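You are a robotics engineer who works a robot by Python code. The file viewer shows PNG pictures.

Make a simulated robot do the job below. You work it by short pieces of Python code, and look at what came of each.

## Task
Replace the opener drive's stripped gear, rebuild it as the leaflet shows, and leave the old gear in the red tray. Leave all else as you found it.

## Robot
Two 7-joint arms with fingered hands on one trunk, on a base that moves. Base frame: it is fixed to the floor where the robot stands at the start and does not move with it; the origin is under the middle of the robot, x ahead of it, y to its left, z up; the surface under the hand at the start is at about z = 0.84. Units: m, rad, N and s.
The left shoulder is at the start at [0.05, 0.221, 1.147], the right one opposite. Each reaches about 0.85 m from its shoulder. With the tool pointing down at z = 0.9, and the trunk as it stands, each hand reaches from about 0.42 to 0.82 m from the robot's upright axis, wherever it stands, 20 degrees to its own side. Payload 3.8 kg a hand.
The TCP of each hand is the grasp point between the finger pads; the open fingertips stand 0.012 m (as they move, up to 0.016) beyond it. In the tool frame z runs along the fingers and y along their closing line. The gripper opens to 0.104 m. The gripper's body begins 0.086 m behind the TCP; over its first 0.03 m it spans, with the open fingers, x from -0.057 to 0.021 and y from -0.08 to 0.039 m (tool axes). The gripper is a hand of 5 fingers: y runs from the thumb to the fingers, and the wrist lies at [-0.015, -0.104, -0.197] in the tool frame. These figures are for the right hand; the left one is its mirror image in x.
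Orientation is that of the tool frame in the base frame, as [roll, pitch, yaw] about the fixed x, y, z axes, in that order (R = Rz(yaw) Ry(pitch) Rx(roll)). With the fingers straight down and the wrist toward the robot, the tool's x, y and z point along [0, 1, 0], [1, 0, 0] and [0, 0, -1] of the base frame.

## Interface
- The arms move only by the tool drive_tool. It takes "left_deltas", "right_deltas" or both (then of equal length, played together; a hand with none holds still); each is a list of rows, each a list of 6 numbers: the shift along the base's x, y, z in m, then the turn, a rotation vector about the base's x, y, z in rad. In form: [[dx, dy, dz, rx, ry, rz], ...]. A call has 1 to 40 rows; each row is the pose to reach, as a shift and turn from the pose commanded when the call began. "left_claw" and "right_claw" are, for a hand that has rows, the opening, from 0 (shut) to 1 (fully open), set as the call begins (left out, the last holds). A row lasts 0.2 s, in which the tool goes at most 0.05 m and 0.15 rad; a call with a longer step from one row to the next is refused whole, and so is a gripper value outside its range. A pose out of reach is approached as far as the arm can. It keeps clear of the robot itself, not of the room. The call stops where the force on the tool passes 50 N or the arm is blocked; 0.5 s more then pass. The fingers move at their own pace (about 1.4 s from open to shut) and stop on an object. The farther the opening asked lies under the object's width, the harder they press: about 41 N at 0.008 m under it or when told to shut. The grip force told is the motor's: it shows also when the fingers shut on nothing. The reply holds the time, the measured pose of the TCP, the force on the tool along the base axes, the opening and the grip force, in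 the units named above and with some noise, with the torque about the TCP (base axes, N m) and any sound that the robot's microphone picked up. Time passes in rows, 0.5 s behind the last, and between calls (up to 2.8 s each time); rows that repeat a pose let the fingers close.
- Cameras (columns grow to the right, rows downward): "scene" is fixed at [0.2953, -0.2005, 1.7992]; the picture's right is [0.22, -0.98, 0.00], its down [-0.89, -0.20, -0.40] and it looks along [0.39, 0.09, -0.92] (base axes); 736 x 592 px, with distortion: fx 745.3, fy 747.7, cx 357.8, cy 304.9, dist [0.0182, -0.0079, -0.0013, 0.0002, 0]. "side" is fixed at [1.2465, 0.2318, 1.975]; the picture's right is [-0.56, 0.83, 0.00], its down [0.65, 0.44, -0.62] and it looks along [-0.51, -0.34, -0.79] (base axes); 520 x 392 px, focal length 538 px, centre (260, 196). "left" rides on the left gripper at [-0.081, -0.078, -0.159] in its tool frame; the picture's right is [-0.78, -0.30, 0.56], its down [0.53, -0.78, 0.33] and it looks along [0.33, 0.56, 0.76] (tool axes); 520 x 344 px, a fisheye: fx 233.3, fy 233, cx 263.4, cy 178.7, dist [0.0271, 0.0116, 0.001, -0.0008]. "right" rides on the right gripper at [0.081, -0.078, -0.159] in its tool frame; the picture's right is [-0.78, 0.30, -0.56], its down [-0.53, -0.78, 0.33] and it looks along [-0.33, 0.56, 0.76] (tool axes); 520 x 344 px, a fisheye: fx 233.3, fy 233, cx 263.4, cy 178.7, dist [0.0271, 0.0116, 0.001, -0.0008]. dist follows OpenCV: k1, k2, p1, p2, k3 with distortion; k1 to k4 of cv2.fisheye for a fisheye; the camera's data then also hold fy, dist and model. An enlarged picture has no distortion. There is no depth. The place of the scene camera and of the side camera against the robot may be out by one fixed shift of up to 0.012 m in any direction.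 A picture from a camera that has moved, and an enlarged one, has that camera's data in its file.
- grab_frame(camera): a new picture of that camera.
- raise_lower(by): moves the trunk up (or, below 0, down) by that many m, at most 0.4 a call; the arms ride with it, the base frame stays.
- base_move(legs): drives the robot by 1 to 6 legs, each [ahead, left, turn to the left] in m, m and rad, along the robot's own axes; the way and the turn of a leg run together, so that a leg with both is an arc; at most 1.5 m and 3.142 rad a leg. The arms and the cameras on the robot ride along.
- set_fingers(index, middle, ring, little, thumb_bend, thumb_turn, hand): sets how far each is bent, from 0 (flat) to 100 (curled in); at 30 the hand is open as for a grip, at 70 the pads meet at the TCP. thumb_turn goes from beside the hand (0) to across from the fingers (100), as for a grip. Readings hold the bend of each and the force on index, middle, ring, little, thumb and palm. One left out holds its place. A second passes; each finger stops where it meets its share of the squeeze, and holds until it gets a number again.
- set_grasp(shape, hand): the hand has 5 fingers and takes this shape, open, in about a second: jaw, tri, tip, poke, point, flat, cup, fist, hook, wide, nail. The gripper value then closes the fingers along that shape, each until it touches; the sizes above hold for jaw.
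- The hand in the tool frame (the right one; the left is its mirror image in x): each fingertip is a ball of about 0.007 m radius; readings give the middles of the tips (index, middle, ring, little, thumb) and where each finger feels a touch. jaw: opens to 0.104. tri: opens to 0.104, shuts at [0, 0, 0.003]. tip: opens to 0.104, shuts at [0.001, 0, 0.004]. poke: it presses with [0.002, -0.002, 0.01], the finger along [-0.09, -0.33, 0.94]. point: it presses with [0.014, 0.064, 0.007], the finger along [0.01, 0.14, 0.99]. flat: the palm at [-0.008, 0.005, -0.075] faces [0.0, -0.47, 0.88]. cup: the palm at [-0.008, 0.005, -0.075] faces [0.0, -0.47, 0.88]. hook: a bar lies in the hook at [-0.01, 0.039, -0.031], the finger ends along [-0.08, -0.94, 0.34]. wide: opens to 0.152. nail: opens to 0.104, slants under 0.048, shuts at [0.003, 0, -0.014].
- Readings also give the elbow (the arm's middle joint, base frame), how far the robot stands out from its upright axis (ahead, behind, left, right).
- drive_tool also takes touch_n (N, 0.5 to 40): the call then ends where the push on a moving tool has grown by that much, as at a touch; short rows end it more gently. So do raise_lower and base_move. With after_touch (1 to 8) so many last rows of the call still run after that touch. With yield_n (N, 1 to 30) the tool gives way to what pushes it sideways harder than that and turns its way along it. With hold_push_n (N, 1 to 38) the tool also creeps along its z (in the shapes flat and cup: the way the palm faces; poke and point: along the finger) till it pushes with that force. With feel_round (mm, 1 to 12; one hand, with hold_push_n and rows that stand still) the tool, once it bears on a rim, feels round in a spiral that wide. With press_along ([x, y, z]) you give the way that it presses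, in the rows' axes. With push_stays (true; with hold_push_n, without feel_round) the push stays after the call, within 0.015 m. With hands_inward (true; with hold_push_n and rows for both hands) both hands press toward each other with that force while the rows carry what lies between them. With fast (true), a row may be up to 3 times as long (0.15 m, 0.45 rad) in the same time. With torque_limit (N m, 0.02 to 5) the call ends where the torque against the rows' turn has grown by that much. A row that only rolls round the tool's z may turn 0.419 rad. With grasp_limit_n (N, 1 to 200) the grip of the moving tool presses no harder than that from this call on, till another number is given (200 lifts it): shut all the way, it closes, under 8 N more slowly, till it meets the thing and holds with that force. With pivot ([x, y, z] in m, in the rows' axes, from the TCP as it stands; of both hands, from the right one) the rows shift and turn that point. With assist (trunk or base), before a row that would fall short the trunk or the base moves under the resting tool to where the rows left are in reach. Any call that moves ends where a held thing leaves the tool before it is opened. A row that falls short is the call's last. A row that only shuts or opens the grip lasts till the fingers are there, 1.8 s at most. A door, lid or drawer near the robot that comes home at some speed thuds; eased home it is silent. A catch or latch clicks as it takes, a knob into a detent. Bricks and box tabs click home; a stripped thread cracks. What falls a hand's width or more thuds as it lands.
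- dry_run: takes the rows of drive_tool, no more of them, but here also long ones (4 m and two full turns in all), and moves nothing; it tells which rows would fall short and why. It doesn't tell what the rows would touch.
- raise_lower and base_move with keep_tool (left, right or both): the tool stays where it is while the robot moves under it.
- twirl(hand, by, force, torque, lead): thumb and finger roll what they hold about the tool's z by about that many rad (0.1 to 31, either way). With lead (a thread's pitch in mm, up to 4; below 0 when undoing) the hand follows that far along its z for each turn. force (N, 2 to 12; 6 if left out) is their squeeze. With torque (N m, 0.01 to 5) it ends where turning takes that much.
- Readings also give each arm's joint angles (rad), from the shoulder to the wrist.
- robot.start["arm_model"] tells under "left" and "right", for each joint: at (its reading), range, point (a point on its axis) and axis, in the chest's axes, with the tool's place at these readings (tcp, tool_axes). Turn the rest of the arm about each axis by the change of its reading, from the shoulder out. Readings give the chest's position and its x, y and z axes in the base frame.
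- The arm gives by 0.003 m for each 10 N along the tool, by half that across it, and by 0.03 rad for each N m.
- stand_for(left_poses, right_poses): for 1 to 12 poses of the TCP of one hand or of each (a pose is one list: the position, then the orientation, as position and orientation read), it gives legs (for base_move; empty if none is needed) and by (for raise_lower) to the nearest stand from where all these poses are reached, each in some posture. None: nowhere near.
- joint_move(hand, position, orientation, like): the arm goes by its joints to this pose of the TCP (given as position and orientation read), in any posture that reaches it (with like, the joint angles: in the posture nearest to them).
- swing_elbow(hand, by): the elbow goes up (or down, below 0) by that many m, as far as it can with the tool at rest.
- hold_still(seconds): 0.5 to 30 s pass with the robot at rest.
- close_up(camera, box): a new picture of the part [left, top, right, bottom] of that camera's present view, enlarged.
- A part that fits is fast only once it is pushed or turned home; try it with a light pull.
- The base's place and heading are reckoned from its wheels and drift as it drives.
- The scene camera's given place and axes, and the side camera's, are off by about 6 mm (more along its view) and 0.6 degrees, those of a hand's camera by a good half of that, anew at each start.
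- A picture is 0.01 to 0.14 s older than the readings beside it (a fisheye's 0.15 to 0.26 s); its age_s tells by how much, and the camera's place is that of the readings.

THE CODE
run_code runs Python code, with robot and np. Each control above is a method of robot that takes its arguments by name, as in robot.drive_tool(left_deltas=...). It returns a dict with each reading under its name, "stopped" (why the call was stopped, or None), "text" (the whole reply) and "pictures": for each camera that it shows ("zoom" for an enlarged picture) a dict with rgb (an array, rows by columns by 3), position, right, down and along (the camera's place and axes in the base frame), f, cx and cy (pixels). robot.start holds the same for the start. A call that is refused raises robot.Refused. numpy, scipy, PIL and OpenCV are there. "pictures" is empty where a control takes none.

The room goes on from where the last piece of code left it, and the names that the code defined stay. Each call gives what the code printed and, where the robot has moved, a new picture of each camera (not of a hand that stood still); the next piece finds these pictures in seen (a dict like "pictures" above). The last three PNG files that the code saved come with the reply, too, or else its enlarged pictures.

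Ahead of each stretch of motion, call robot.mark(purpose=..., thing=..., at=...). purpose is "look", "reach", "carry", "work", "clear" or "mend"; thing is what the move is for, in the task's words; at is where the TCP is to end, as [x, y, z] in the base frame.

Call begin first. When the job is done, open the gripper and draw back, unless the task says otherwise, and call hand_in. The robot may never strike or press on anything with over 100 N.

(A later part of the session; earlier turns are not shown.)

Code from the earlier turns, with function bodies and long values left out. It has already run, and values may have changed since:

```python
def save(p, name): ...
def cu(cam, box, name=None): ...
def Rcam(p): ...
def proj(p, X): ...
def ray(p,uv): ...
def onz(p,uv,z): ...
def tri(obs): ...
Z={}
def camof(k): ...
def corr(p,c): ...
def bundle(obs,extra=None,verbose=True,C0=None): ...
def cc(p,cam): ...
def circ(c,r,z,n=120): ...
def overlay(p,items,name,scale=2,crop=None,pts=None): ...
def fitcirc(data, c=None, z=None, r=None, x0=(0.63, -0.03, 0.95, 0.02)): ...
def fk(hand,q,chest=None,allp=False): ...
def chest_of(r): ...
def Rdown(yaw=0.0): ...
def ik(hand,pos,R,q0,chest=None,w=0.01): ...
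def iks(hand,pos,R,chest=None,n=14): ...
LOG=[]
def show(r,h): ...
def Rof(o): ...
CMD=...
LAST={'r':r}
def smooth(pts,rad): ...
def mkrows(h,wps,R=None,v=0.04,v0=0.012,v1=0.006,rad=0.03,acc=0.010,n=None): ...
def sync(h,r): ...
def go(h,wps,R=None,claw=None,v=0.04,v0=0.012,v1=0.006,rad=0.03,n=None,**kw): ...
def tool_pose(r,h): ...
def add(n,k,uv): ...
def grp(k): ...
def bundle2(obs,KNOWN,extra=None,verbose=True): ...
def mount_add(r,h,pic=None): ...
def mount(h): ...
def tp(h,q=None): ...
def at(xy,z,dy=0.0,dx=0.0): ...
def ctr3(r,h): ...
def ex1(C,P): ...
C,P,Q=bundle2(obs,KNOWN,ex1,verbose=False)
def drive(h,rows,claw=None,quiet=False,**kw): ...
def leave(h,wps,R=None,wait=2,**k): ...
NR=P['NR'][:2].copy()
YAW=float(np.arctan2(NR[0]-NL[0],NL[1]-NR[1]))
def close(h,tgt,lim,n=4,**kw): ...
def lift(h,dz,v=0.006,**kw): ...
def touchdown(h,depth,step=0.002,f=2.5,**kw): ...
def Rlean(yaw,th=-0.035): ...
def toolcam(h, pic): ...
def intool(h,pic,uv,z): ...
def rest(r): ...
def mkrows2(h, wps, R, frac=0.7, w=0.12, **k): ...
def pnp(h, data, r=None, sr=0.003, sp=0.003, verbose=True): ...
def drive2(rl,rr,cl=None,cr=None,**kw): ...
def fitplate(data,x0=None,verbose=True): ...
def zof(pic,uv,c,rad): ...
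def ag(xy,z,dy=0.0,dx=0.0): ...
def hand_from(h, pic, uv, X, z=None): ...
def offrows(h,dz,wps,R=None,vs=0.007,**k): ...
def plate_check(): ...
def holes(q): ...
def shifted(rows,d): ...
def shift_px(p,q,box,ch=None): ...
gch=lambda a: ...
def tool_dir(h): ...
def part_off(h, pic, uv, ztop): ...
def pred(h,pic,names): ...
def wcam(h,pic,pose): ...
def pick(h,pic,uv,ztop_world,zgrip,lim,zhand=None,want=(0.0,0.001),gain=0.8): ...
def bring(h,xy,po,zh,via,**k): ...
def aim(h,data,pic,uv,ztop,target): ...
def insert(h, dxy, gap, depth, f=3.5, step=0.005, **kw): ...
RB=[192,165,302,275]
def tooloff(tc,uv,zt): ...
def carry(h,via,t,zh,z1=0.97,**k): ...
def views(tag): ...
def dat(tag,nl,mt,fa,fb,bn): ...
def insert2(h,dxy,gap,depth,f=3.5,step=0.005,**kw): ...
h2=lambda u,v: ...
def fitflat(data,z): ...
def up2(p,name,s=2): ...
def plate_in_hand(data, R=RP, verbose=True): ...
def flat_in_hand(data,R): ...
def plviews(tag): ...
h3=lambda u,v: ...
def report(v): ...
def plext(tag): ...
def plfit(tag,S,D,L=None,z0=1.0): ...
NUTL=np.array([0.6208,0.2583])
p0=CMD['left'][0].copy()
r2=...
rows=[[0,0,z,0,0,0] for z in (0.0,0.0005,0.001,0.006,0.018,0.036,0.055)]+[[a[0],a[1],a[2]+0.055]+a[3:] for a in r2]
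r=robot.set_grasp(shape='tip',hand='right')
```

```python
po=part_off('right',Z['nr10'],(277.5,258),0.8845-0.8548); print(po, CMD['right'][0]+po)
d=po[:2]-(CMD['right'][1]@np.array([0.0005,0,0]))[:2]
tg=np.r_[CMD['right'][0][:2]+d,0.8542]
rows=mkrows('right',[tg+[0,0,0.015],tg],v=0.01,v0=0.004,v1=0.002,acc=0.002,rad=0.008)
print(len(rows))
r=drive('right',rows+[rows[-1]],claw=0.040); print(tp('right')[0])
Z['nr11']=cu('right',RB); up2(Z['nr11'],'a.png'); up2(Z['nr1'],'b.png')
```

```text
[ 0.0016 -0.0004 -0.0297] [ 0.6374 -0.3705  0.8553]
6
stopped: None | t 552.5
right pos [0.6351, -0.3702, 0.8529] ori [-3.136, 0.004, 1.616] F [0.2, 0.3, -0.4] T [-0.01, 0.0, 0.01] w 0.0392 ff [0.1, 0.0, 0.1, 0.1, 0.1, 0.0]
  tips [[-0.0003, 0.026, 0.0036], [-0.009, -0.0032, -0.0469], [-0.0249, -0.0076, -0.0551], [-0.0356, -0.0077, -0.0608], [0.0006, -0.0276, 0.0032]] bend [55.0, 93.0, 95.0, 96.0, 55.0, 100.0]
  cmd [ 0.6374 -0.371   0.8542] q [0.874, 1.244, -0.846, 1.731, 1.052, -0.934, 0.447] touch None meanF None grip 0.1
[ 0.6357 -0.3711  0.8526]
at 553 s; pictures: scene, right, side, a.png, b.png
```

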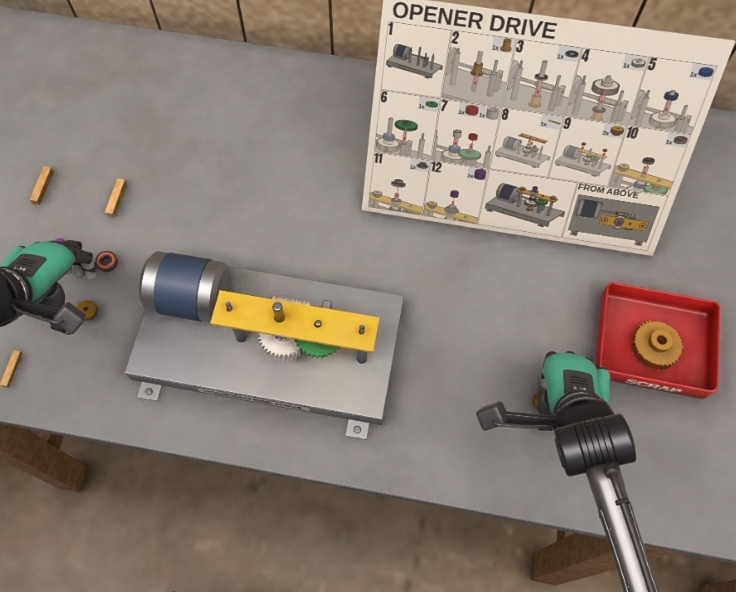

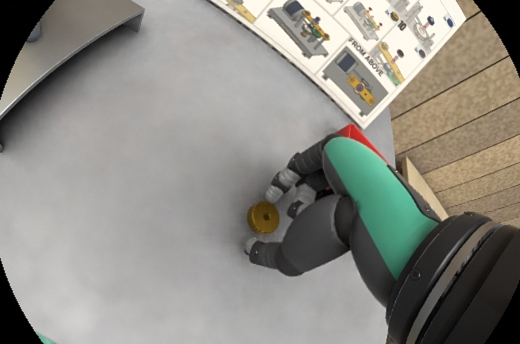

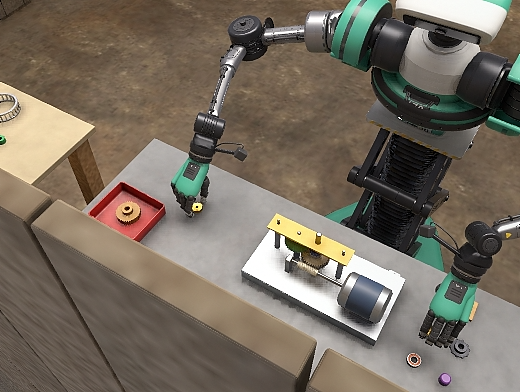

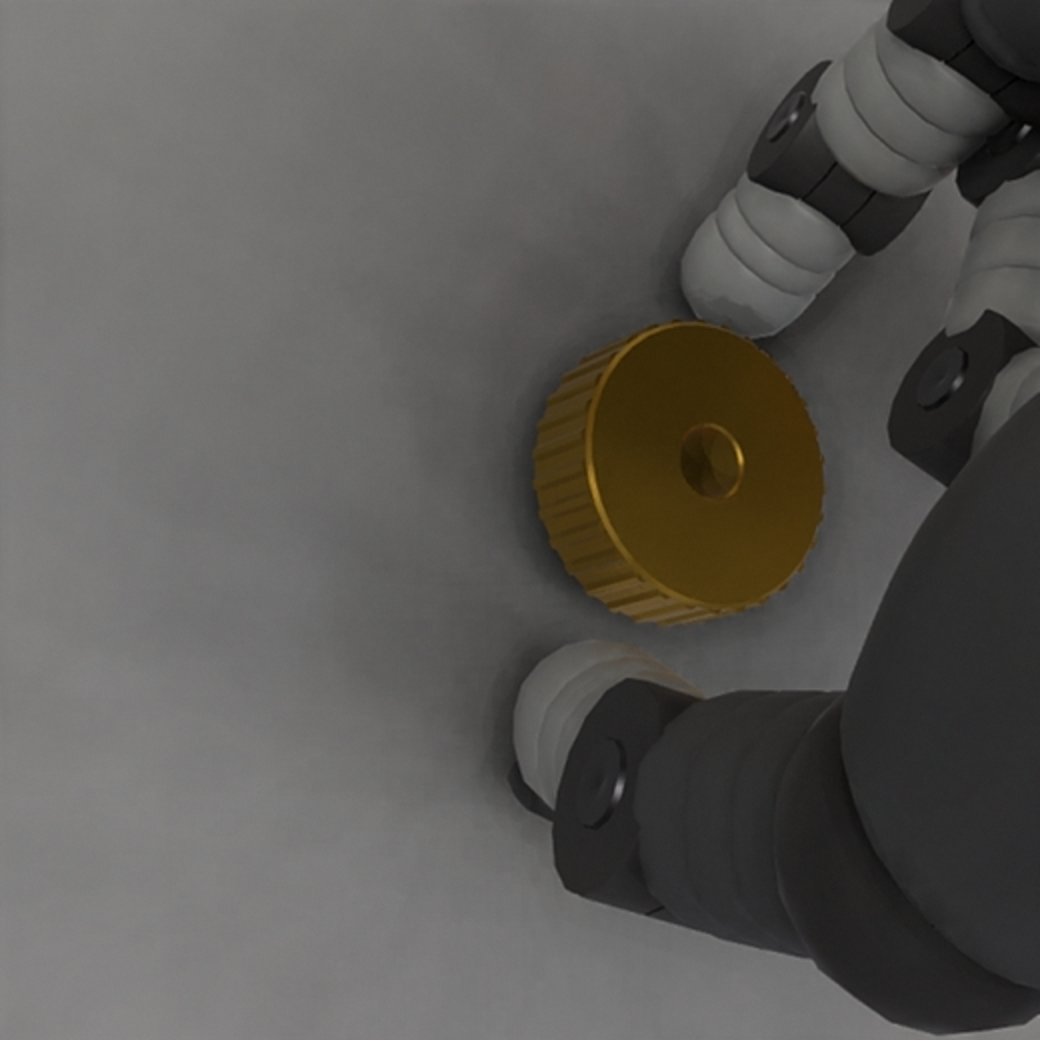

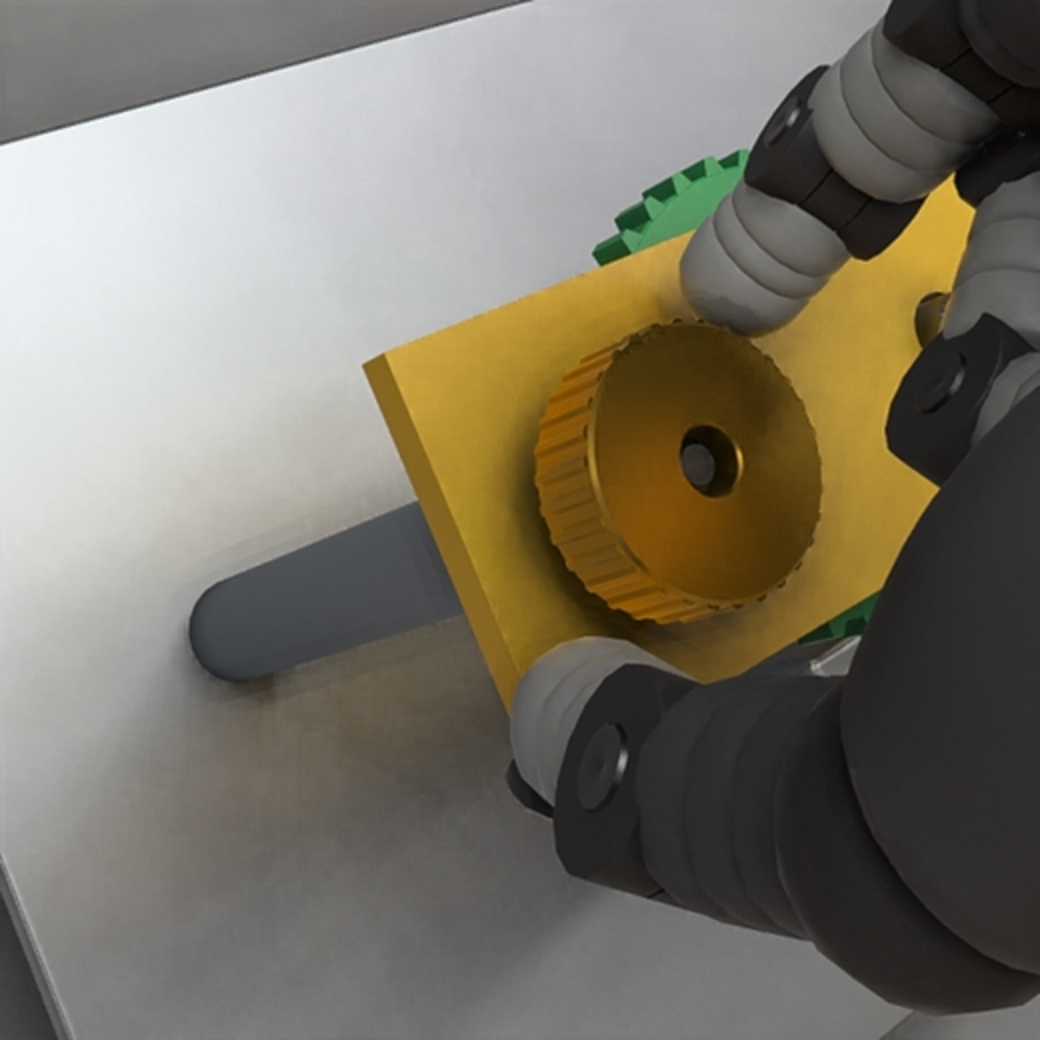

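```python
po=part_off('right',Z['nr11'],h2(712.5,461),-0.0018); print(po, CMD['right'][1].T@po)
d=0.7*(po[:2]-(CMD['right'][1]@np.array([0.0003,0,0]))[:2])
r=drive('right',[[float(d[0]),float(d[1]),0,0,0,0]]*4,claw=0.0,grasp_limit_n=10); print(tp('right')[0])
Z['nr12']=cu('right',RB); up2(Z['nr12'],'a.png')
```

```text
[0.0004 0.0006 0.0018] [ 0.0006  0.0004 -0.0018]
stopped: None | t 554.9
right pos [0.6372, -0.3689, 0.8542] ori [-3.136, 0.005, 1.616] F [0.6, 0.2, 0.5] T [-0.02, -0.01, -0.02] w 0.0227 ff [9.2, 0.0, 0.1, 0.1, 9.2, 0.1]
  tips [[0.0011, 0.0184, 0.0038], [-0.0076, -0.0026, -0.0584], [-0.0247, -0.006, -0.0649], [-0.0356, -0.0071, -0.0706], [0.0001, -0.0181, 0.0026]] bend [61.0, 100.0, 100.0, 100.0, 62.0, 100.0]
  cmd [ 0.6377 -0.3707  0.8542] q [0.878, 1.239, -0.846, 1.728, 1.052, -0.937, 0.445] touch [[0.0016, 0.0144, 0.0033], None, None, None, [0.0003, -0.0124, 0.0038]] meanF [0.06, -0.31, 0.1] grip 10.2
[ 0.6386 -0.3705  0.8529]
at 555 s; pictures: scene, right, side, a.png
```

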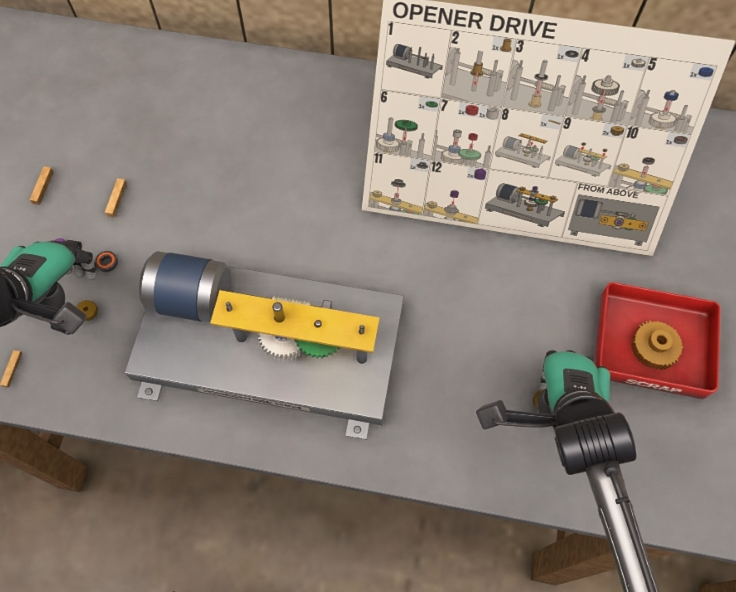

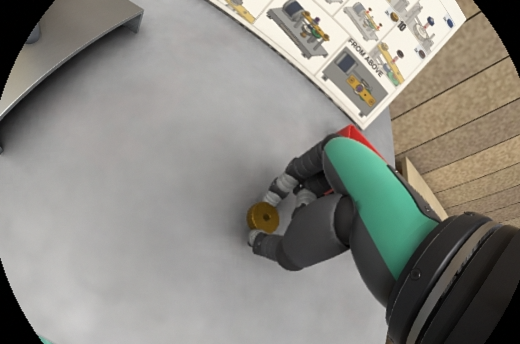

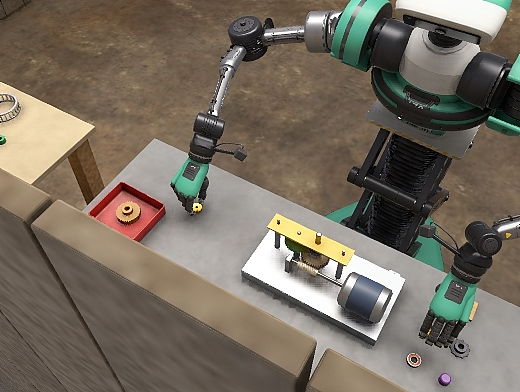

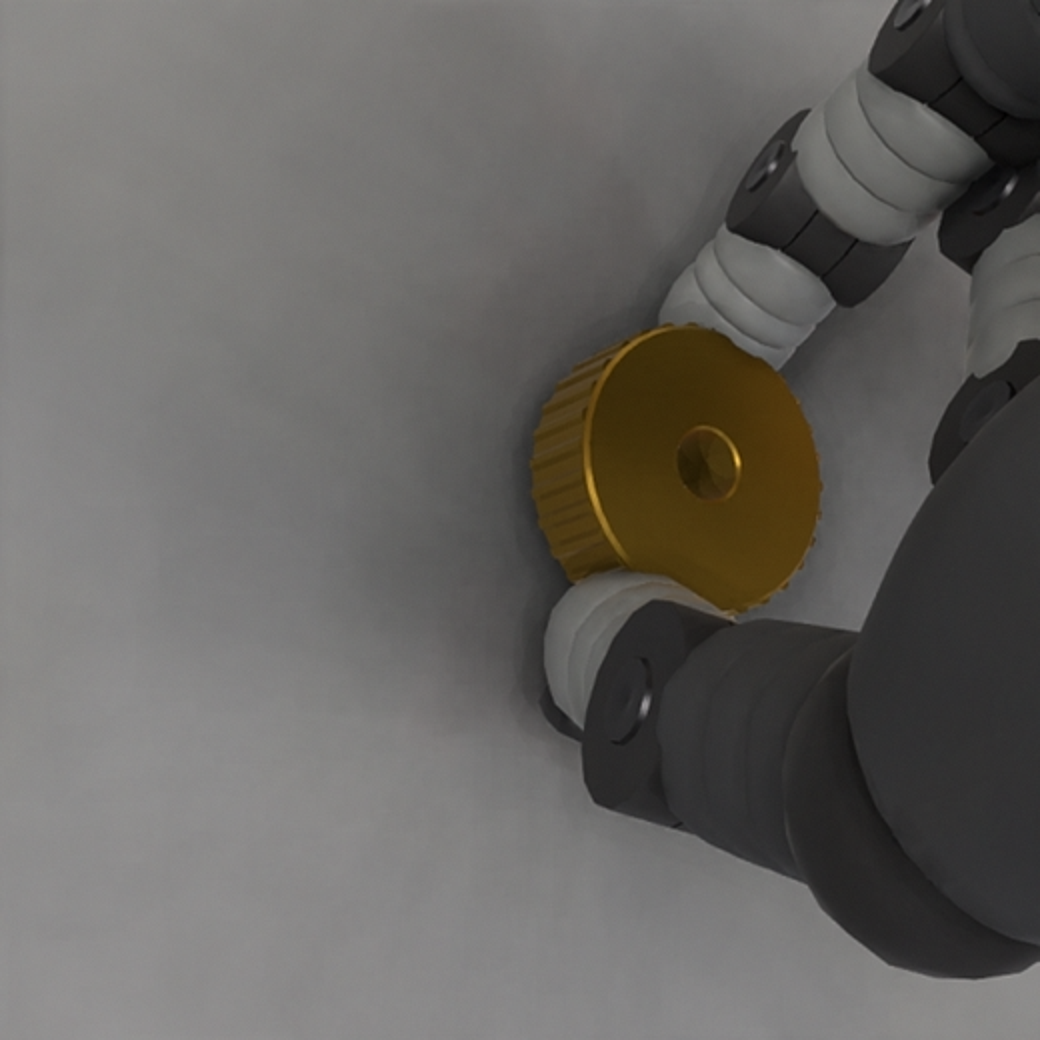

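```python
po=part_off('right',Z['nr12'],h2(709,464),-0.0015); print(po)
t=np.asarray(NR)[:2]-po[:2]+[0.0003,0.0]
robot.mark(purpose='carry',thing='right brass thumb nut',at=[float(t[0]),float(t[1]),0.982])
r=carry('right',[at((0.634,-0.22),1.02),at(t,1.02)],t,0.998,z1=0.96)
Z['nr13a']=cu('right',RB); Z['nr13b']=cu('right',[140,105,260,225]); up2(Z['nr13a'],'a.png'); up2(Z['nr13b'],'b.png')
Z['nr13d']=cu('side',[255,195,315,240]); up2(Z['nr13d'],'c.png')
pred('right',Z['nr13a'],['NR','ID','PFR','PNR']); pred('right',Z['nr13b'],['NL','MT','ID','PNL'])
```

```text
[0.0001 0.0007 0.0015]
stopped: None | t 558.9
right pos [0.6318, -0.1274, 0.9957] ori [-3.136, 0.004, 1.614] F [0.5, 0.5, -0.2] T [0.06, 0.0, 0.01] w 0.0227 ff [9.0, 0.1, 0.0, 0.0, 9.0, 0.0]
  tips [[0.0011, 0.0184, 0.0038], [-0.0084, -0.0021, -0.0588], [-0.025, -0.0046, -0.0659], [-0.0364, -0.0059, -0.0714], [0.0001, -0.0181, 0.0026]] bend [61.0, 100.0, 100.0, 100.0, 62.0, 100.0]
  cmd [ 0.6321 -0.1286  0.998 ] q [1.304, 0.712, -0.934, 1.909, 0.843, -1.618, 0.876] touch [[0.001, 0.0146, 0.0039], None, None, None, [0.0005, -0.0125, 0.0036]] meanF None grip 9.9
[ 0.6326 -0.1287  0.997 ]
{'NR': [298.1, 253.0], 'ID': [51.3, 134.4], 'PFR': [354.8, 219.0], 'PNR': [294.2, 400.5]}
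{'NL': [-253.6, 44.3], 'MT': [106.2, 207.9], 'ID': [280.7, 384.8], 'PNL': [-462.8, 110.5]}
at 559 s; pictures: scene, right, side, a.png, b.png, c.png
```

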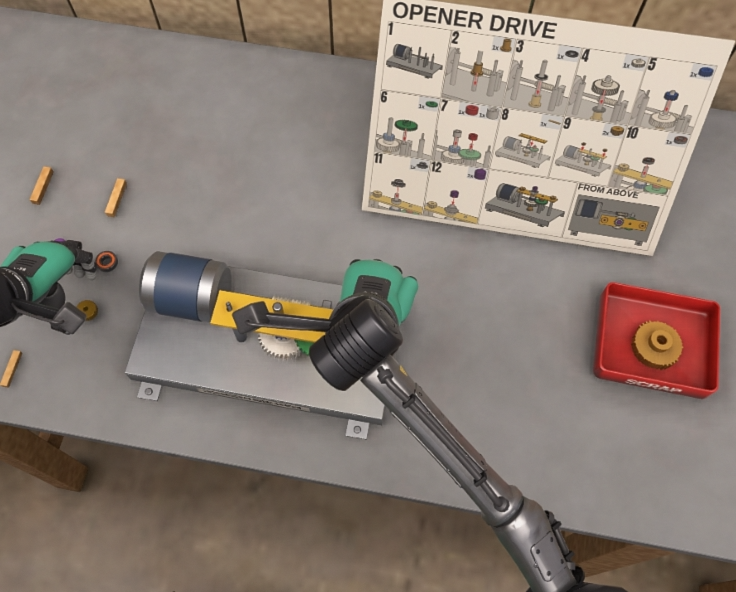

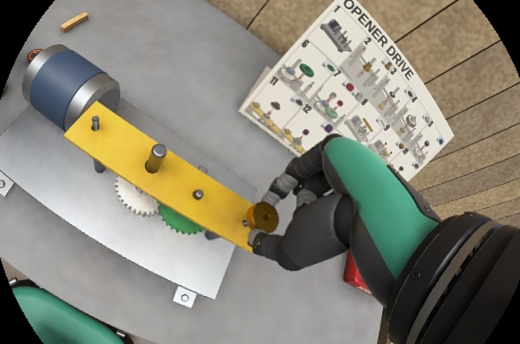

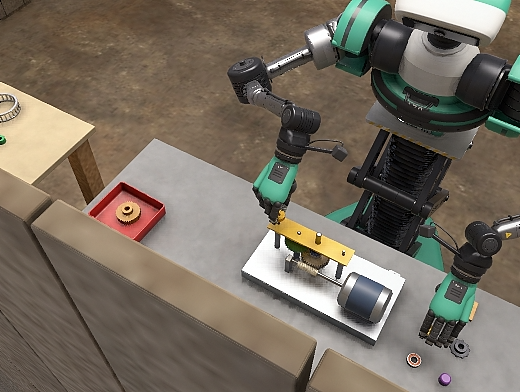

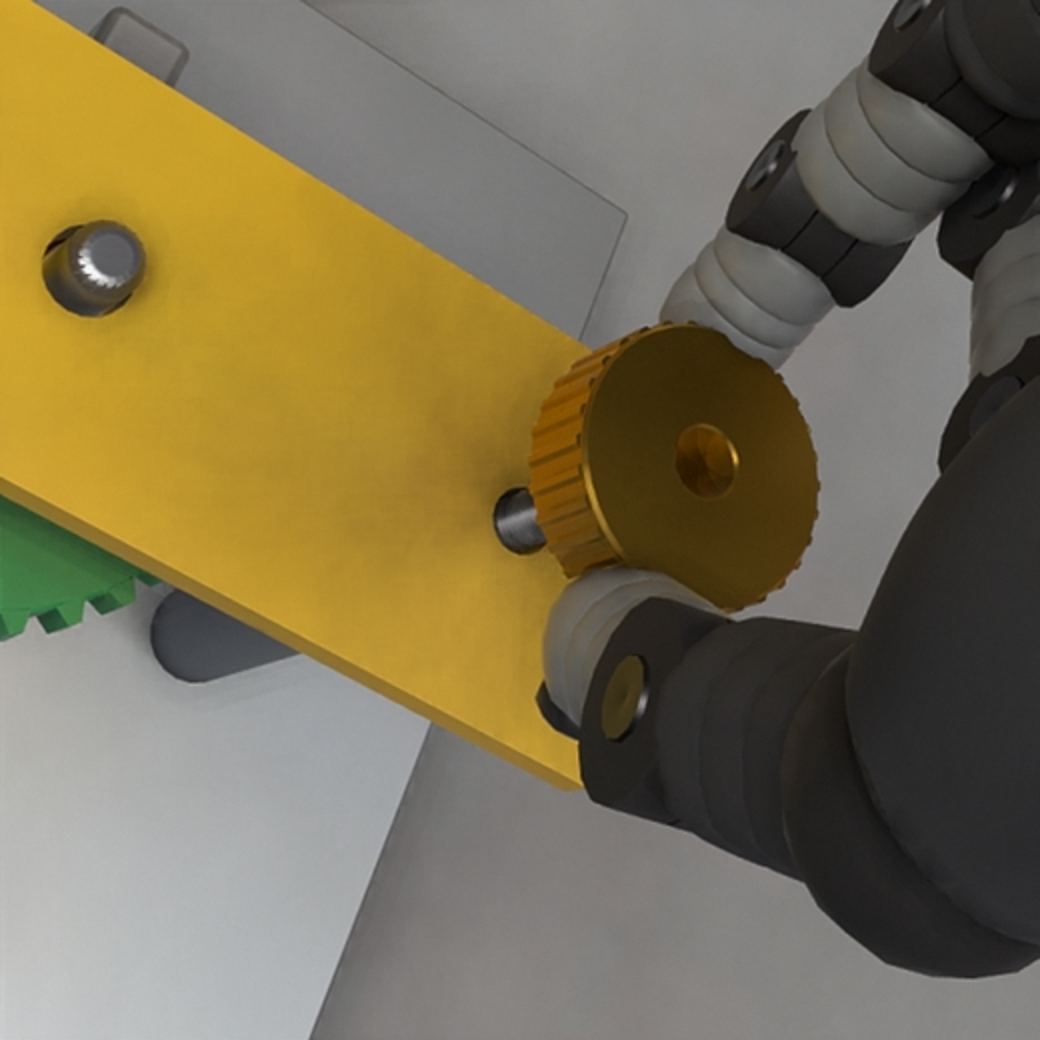

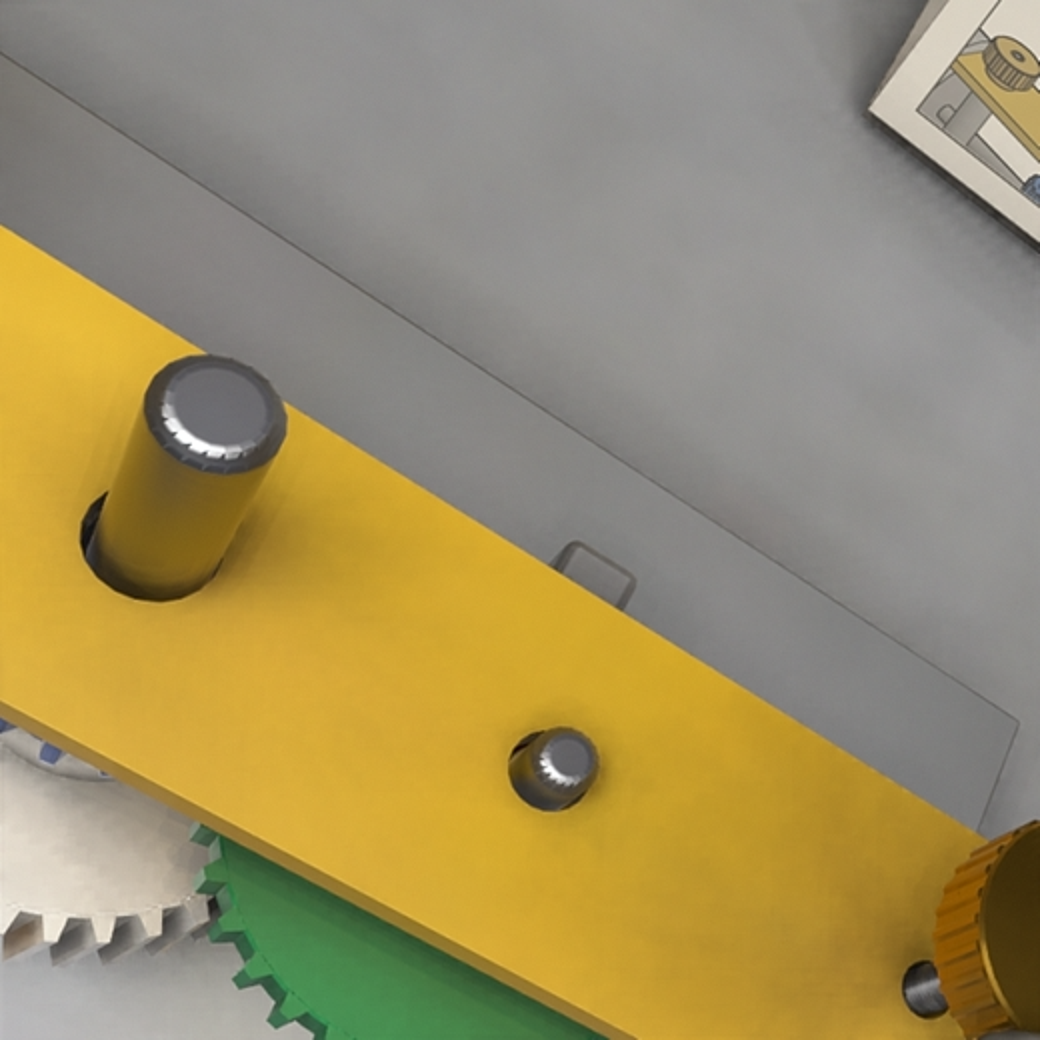

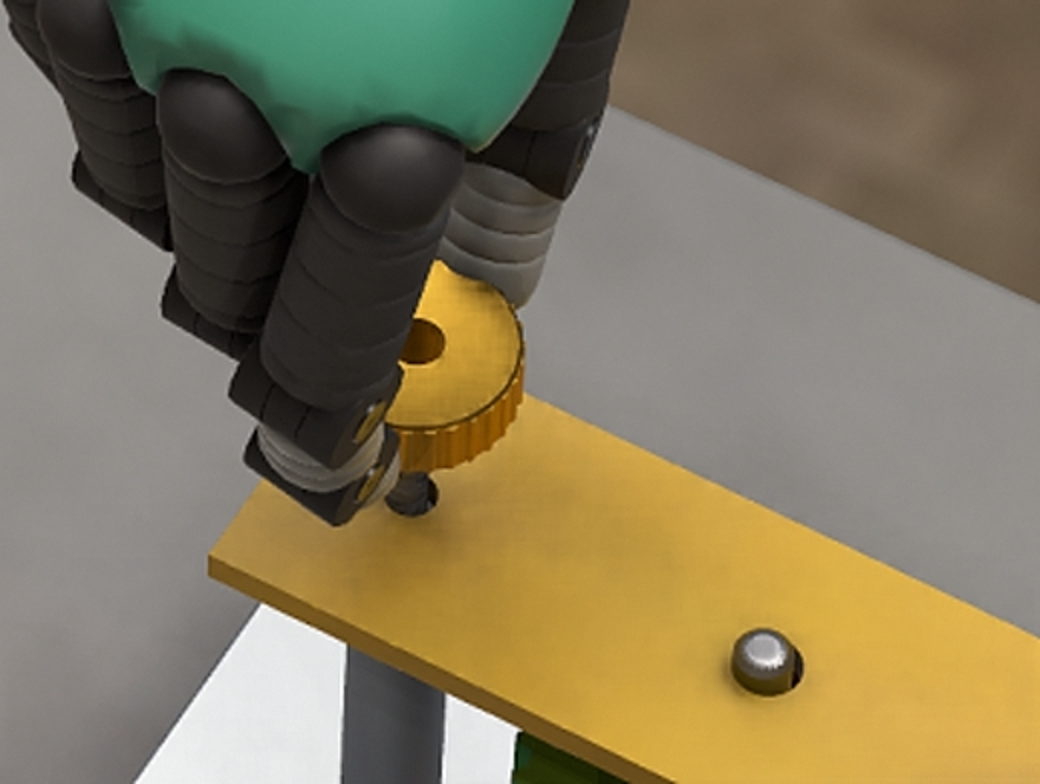

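```python
Z['nr13c']=cu('right',[150,265,240,335],'c.png'); pred('right',Z['nr13c'],['FRa','FRb','BNR'])
data=[(Z['nr13a'],P['ID'],h2(114,256)),(Z['nr13b'],P['MT'],h2(220,403)),(Z['nr13a'],P['BFR'],h2(628,214))]
d,pp=aim('right',data,Z['nr13a'],h2(707.5,460.5),-0.0015,NR)
pose=pnp('right',data,sp=0.0012,verbose=False); w=wcam('right',Z['nr13a'],pose); sd=cc(Z['nr13d'],'side')
print(tri([(w,h2(707.5,460.5)),(sd,h2(419,341))]), 'side check ID',proj(sd,P['ID'])*2+0.5)
top=tri([(w,h2(707.5,460.5)),(sd,h2(419,341))])[0]
overlay(w,[circ(top,0.0135,top[2]),circ(top,0.014,top[2]-0.0095),circ(NR,0.003,0.9643),circ(NR,0.003,0.97)],'a.png',scale=4,crop=(220,140,440,340))
```

```text
{'FRa': [166.7, 254.1], 'FRb': [265.2, 286.6], 'BNR': [391.0, 226.4]}
pnp pos [ 0.6306 -0.1287  0.9971] d [-0.0015 -0.0001 -0.0009 -0.0026  0.0035 -0.0057] res [-1.  -0.7  0.5  0.   0.6  1.5]
part [ 0.6309 -0.1277  0.9986] correction [ 0.001  -0.0002]
(array([ 0.631 , -0.1275,  0.9983]), [0.3, 0.3]) side check ID [[761.5557 652.1906]]
at 559 s; pictures: c.png, a.png
```

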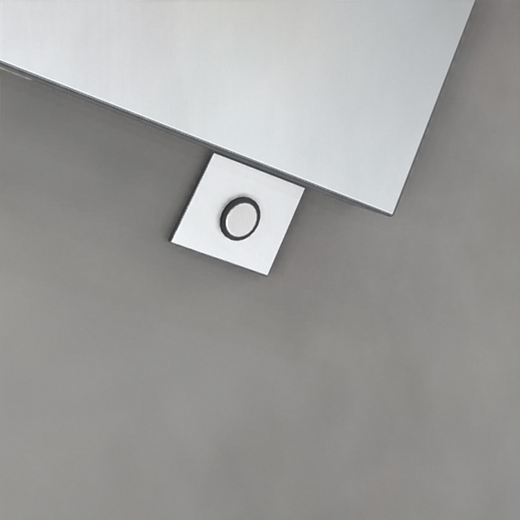

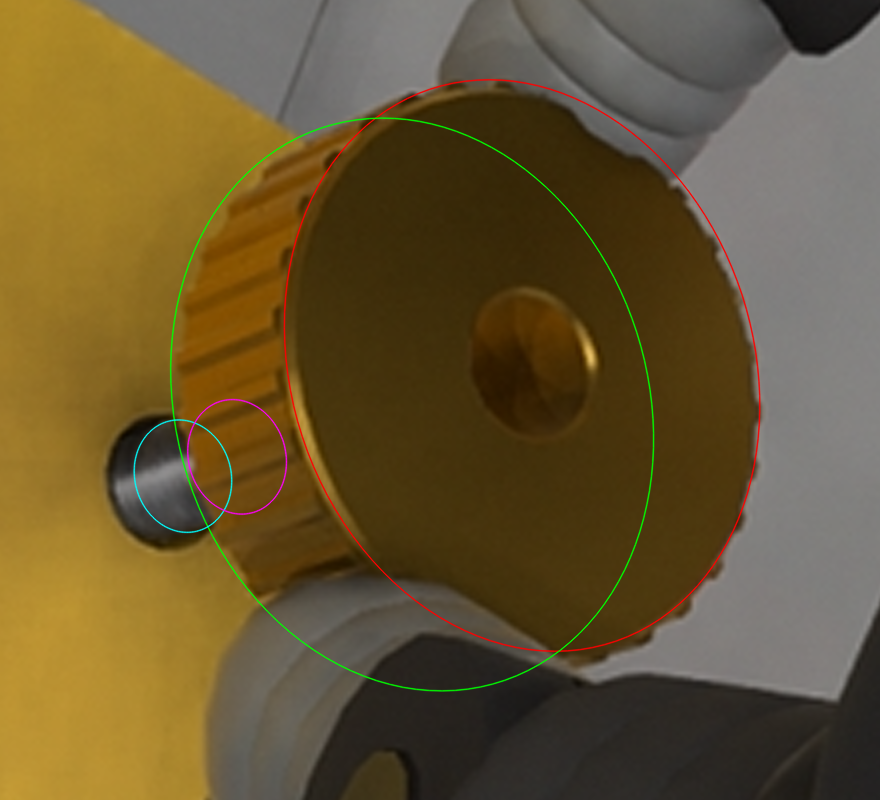

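```python
data+= [(Z['nr13c'],P['FRa'],(170,241)),(Z['nr13c'],P['FRb'],(267,275)),(Z['nr13c'],P['BNR'],(393,214))]
d,pp=aim('right',data,Z['nr13a'],h2(707.5,460.5),-0.0015,NR)
pose=pnp('right',data,sp=0.0012,verbose=False); w=wcam('right',Z['nr13a'],pose)
X=tri([(w,h2(707.5,460.5)),(sd,h2(419,341))]); print(X)
dd_=0.5*(d+np.asarray(NR)[:2]-X[0][:2]); print(dd_)
assert np.linalg.norm(dd_-[0.001,-0.0003])<0.0007
r=insert2('right',dd_*0.85,0.004,0.020,f=2.5); print(tp('right')[0])
Z['nr14a']=cu('right',RB); up2(Z['nr14a'],'a.png'); Z['nr14d']=cu('side',[255,195,315,240]); up2(Z['nr14d'],'c.png')
```

```text
pnp pos [ 0.6306 -0.1287  0.9978] d [-0.0015 -0.0001 -0.0002 -0.0049  0.0065 -0.0027] res [-1.7 -1.2  0.9 -0.   0.1  1.3  0.1  0.8  0.8 -0.9 -0.1  0.9]
part [ 0.6309 -0.1277  0.9993] correction [ 0.001  -0.0002]
(array([ 0.6312, -0.1275,  0.9987]), [0.5, 0.5])
[ 0.0009 -0.0003]
stopped: stopped in row 11 (right hand): the force on the tool changed by as much as was asked; the commanded pose now lies on the row's line, as far along as the tool got | t 561.7
right pos [0.6326, -0.1291, 0.9829] ori [-3.139, 0.006, 1.617] F [-1.9, 0.3, 1.0] T [0.02, -0.03, 0.01] w 0.0227 ff [9.3, 0.0, 0.0, 0.0, 9.6, 0.0]
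  tips [[0.0011, 0.0184, 0.0038], [-0.0084, -0.0021, -0.0588], [-0.025, -0.0046, -0.0659], [-0.0364, -0.0059, -0.0714], [0.0001, -0.0181, 0.0026]] bend [61.0, 100.0, 100.0, 100.0, 62.0, 100.0]
  cmd [ 0.6328 -0.1288  0.9829] q [1.276, 0.719, -0.942, 1.911, 0.82, -1.59, 0.88] touch [[0.0013, 0.0135, 0.0039], None, None, None, [0.0002, -0.0133, 0.0032]] meanF None grip 9.6
[ 0.6324 -0.1279  0.9828]
at 562 s; pictures: scene, right, side, a.png, c.png
```

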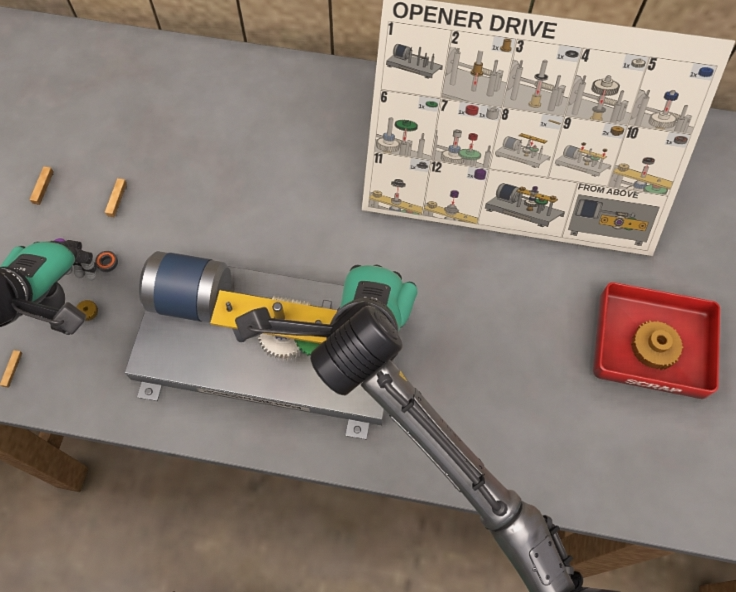

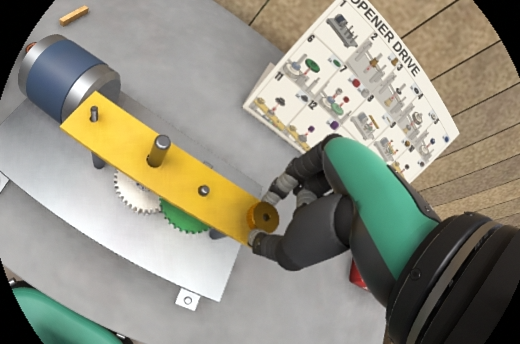

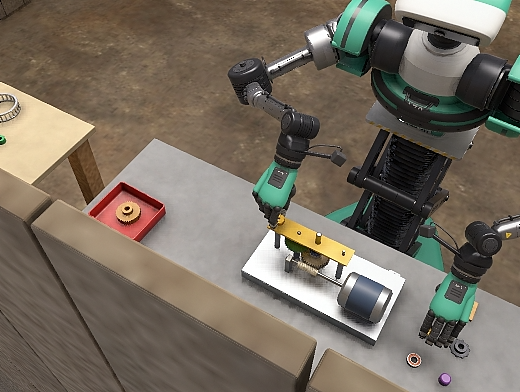

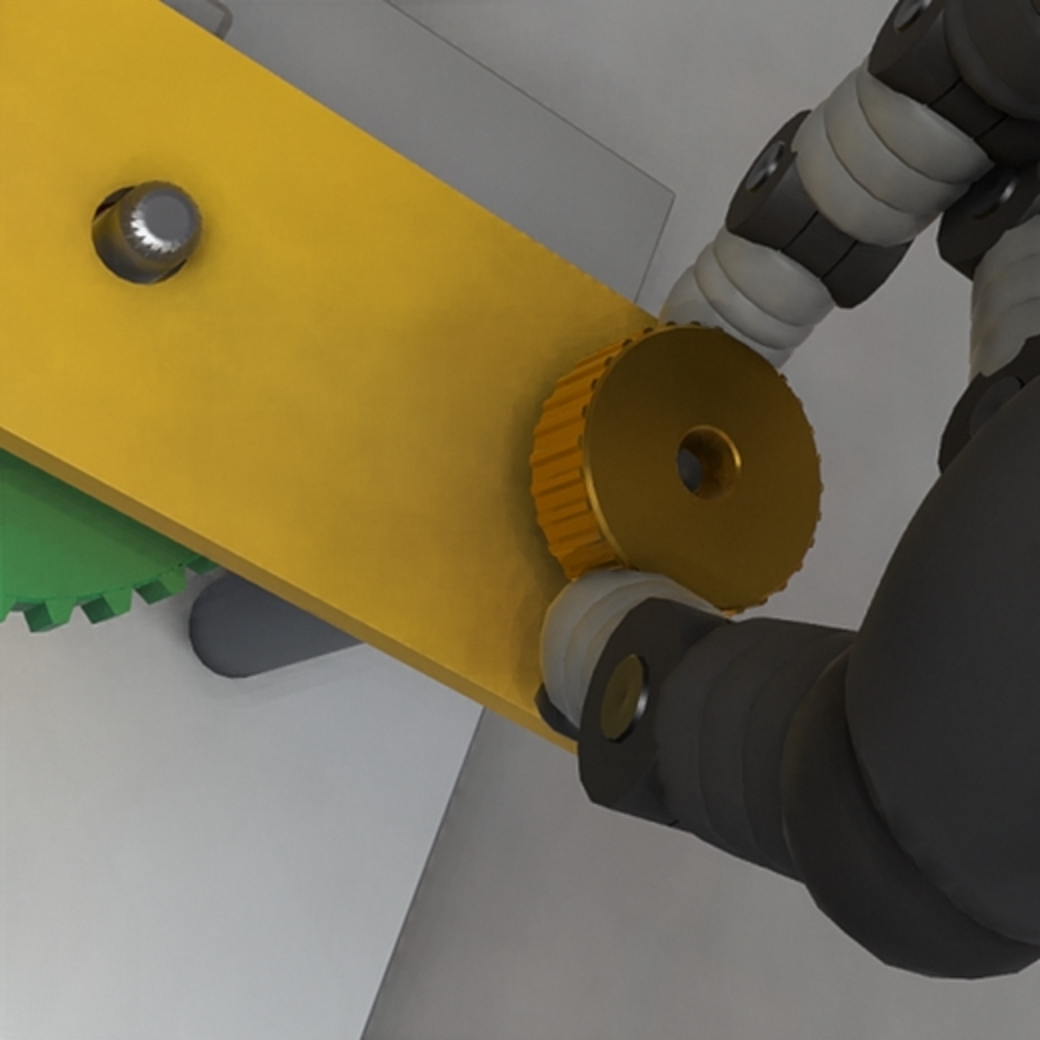

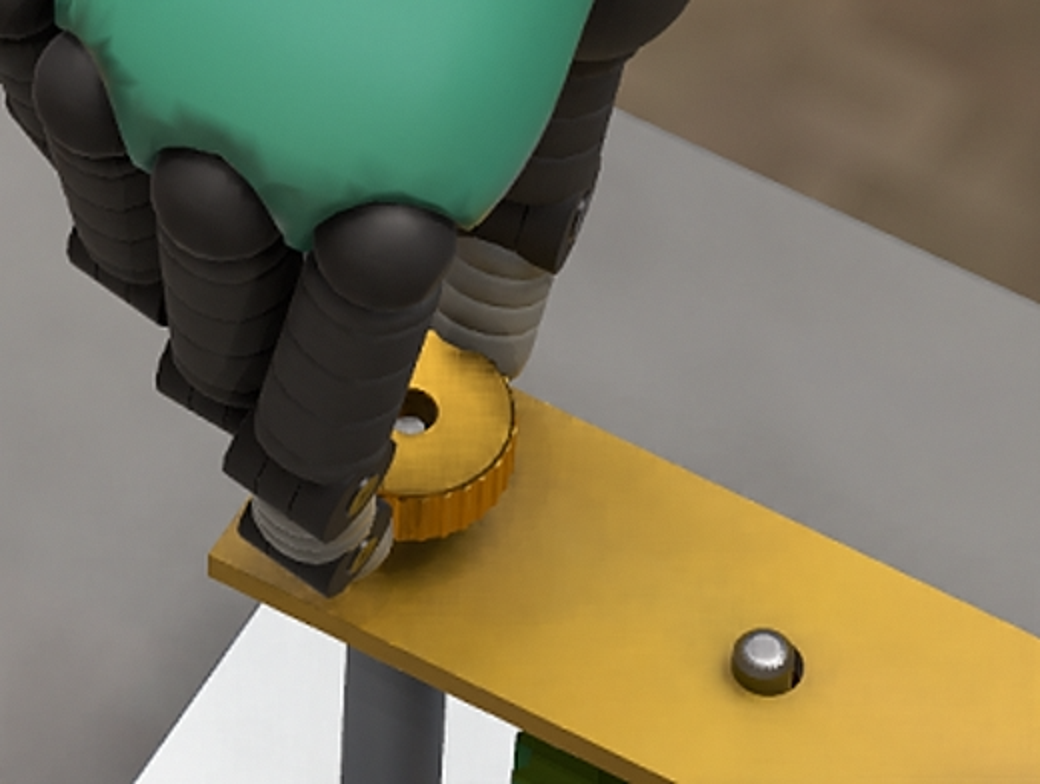

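```python
robot.mark(purpose='work',thing='right brass thumb nut',at=[0.632,-0.128,0.9785])
import time; t0=time.time()
r=robot.twirl(hand='right',by=30.0,force=7,torque=0.2,lead=1.0); LOG.append(r); LAST['r']=r
show(r,'right'); print(r['right_joint angles'],rest(r),time.time()-t0)
Z['nr15a']=cu('right',RB); up2(Z['nr15a'],'a.png'); Z['nr15d']=cu('side',[255,195,315,240]); up2(Z['nr15d'],'c.png')
```

```text
stopped: the grip shut on nothing | t 664.7
right pos [0.6165, -0.1224, 0.9802] ori [3.11, 0.009, -0.247] F [-2.1, -2.1, -1.0] T [-0.02, 0.05, -0.03] w 0.0104 ff [0.0, 0.1, 0.0, 0.1, 0.1, 0.0]
  tips [[0.0019, 0.0113, 0.0018], [-0.0082, -0.0014, -0.052], [-0.0245, -0.0067, -0.0605], [-0.0366, -0.007, -0.0657], [-0.0037, 0.0086, -0.0038]] bend [69.0, 95.0, 98.0, 99.0, 79.0, 100.0]
[2.08, 0.175, -2.061, 1.215, 1.789, -1.95, 2.681] ['fingers rolled: 23.894', 'strokes: 33', 'stopped: the grip shut on nothing'] 257.40430879592896
at 665 s; pictures: scene, right, side, a.png, c.png
```

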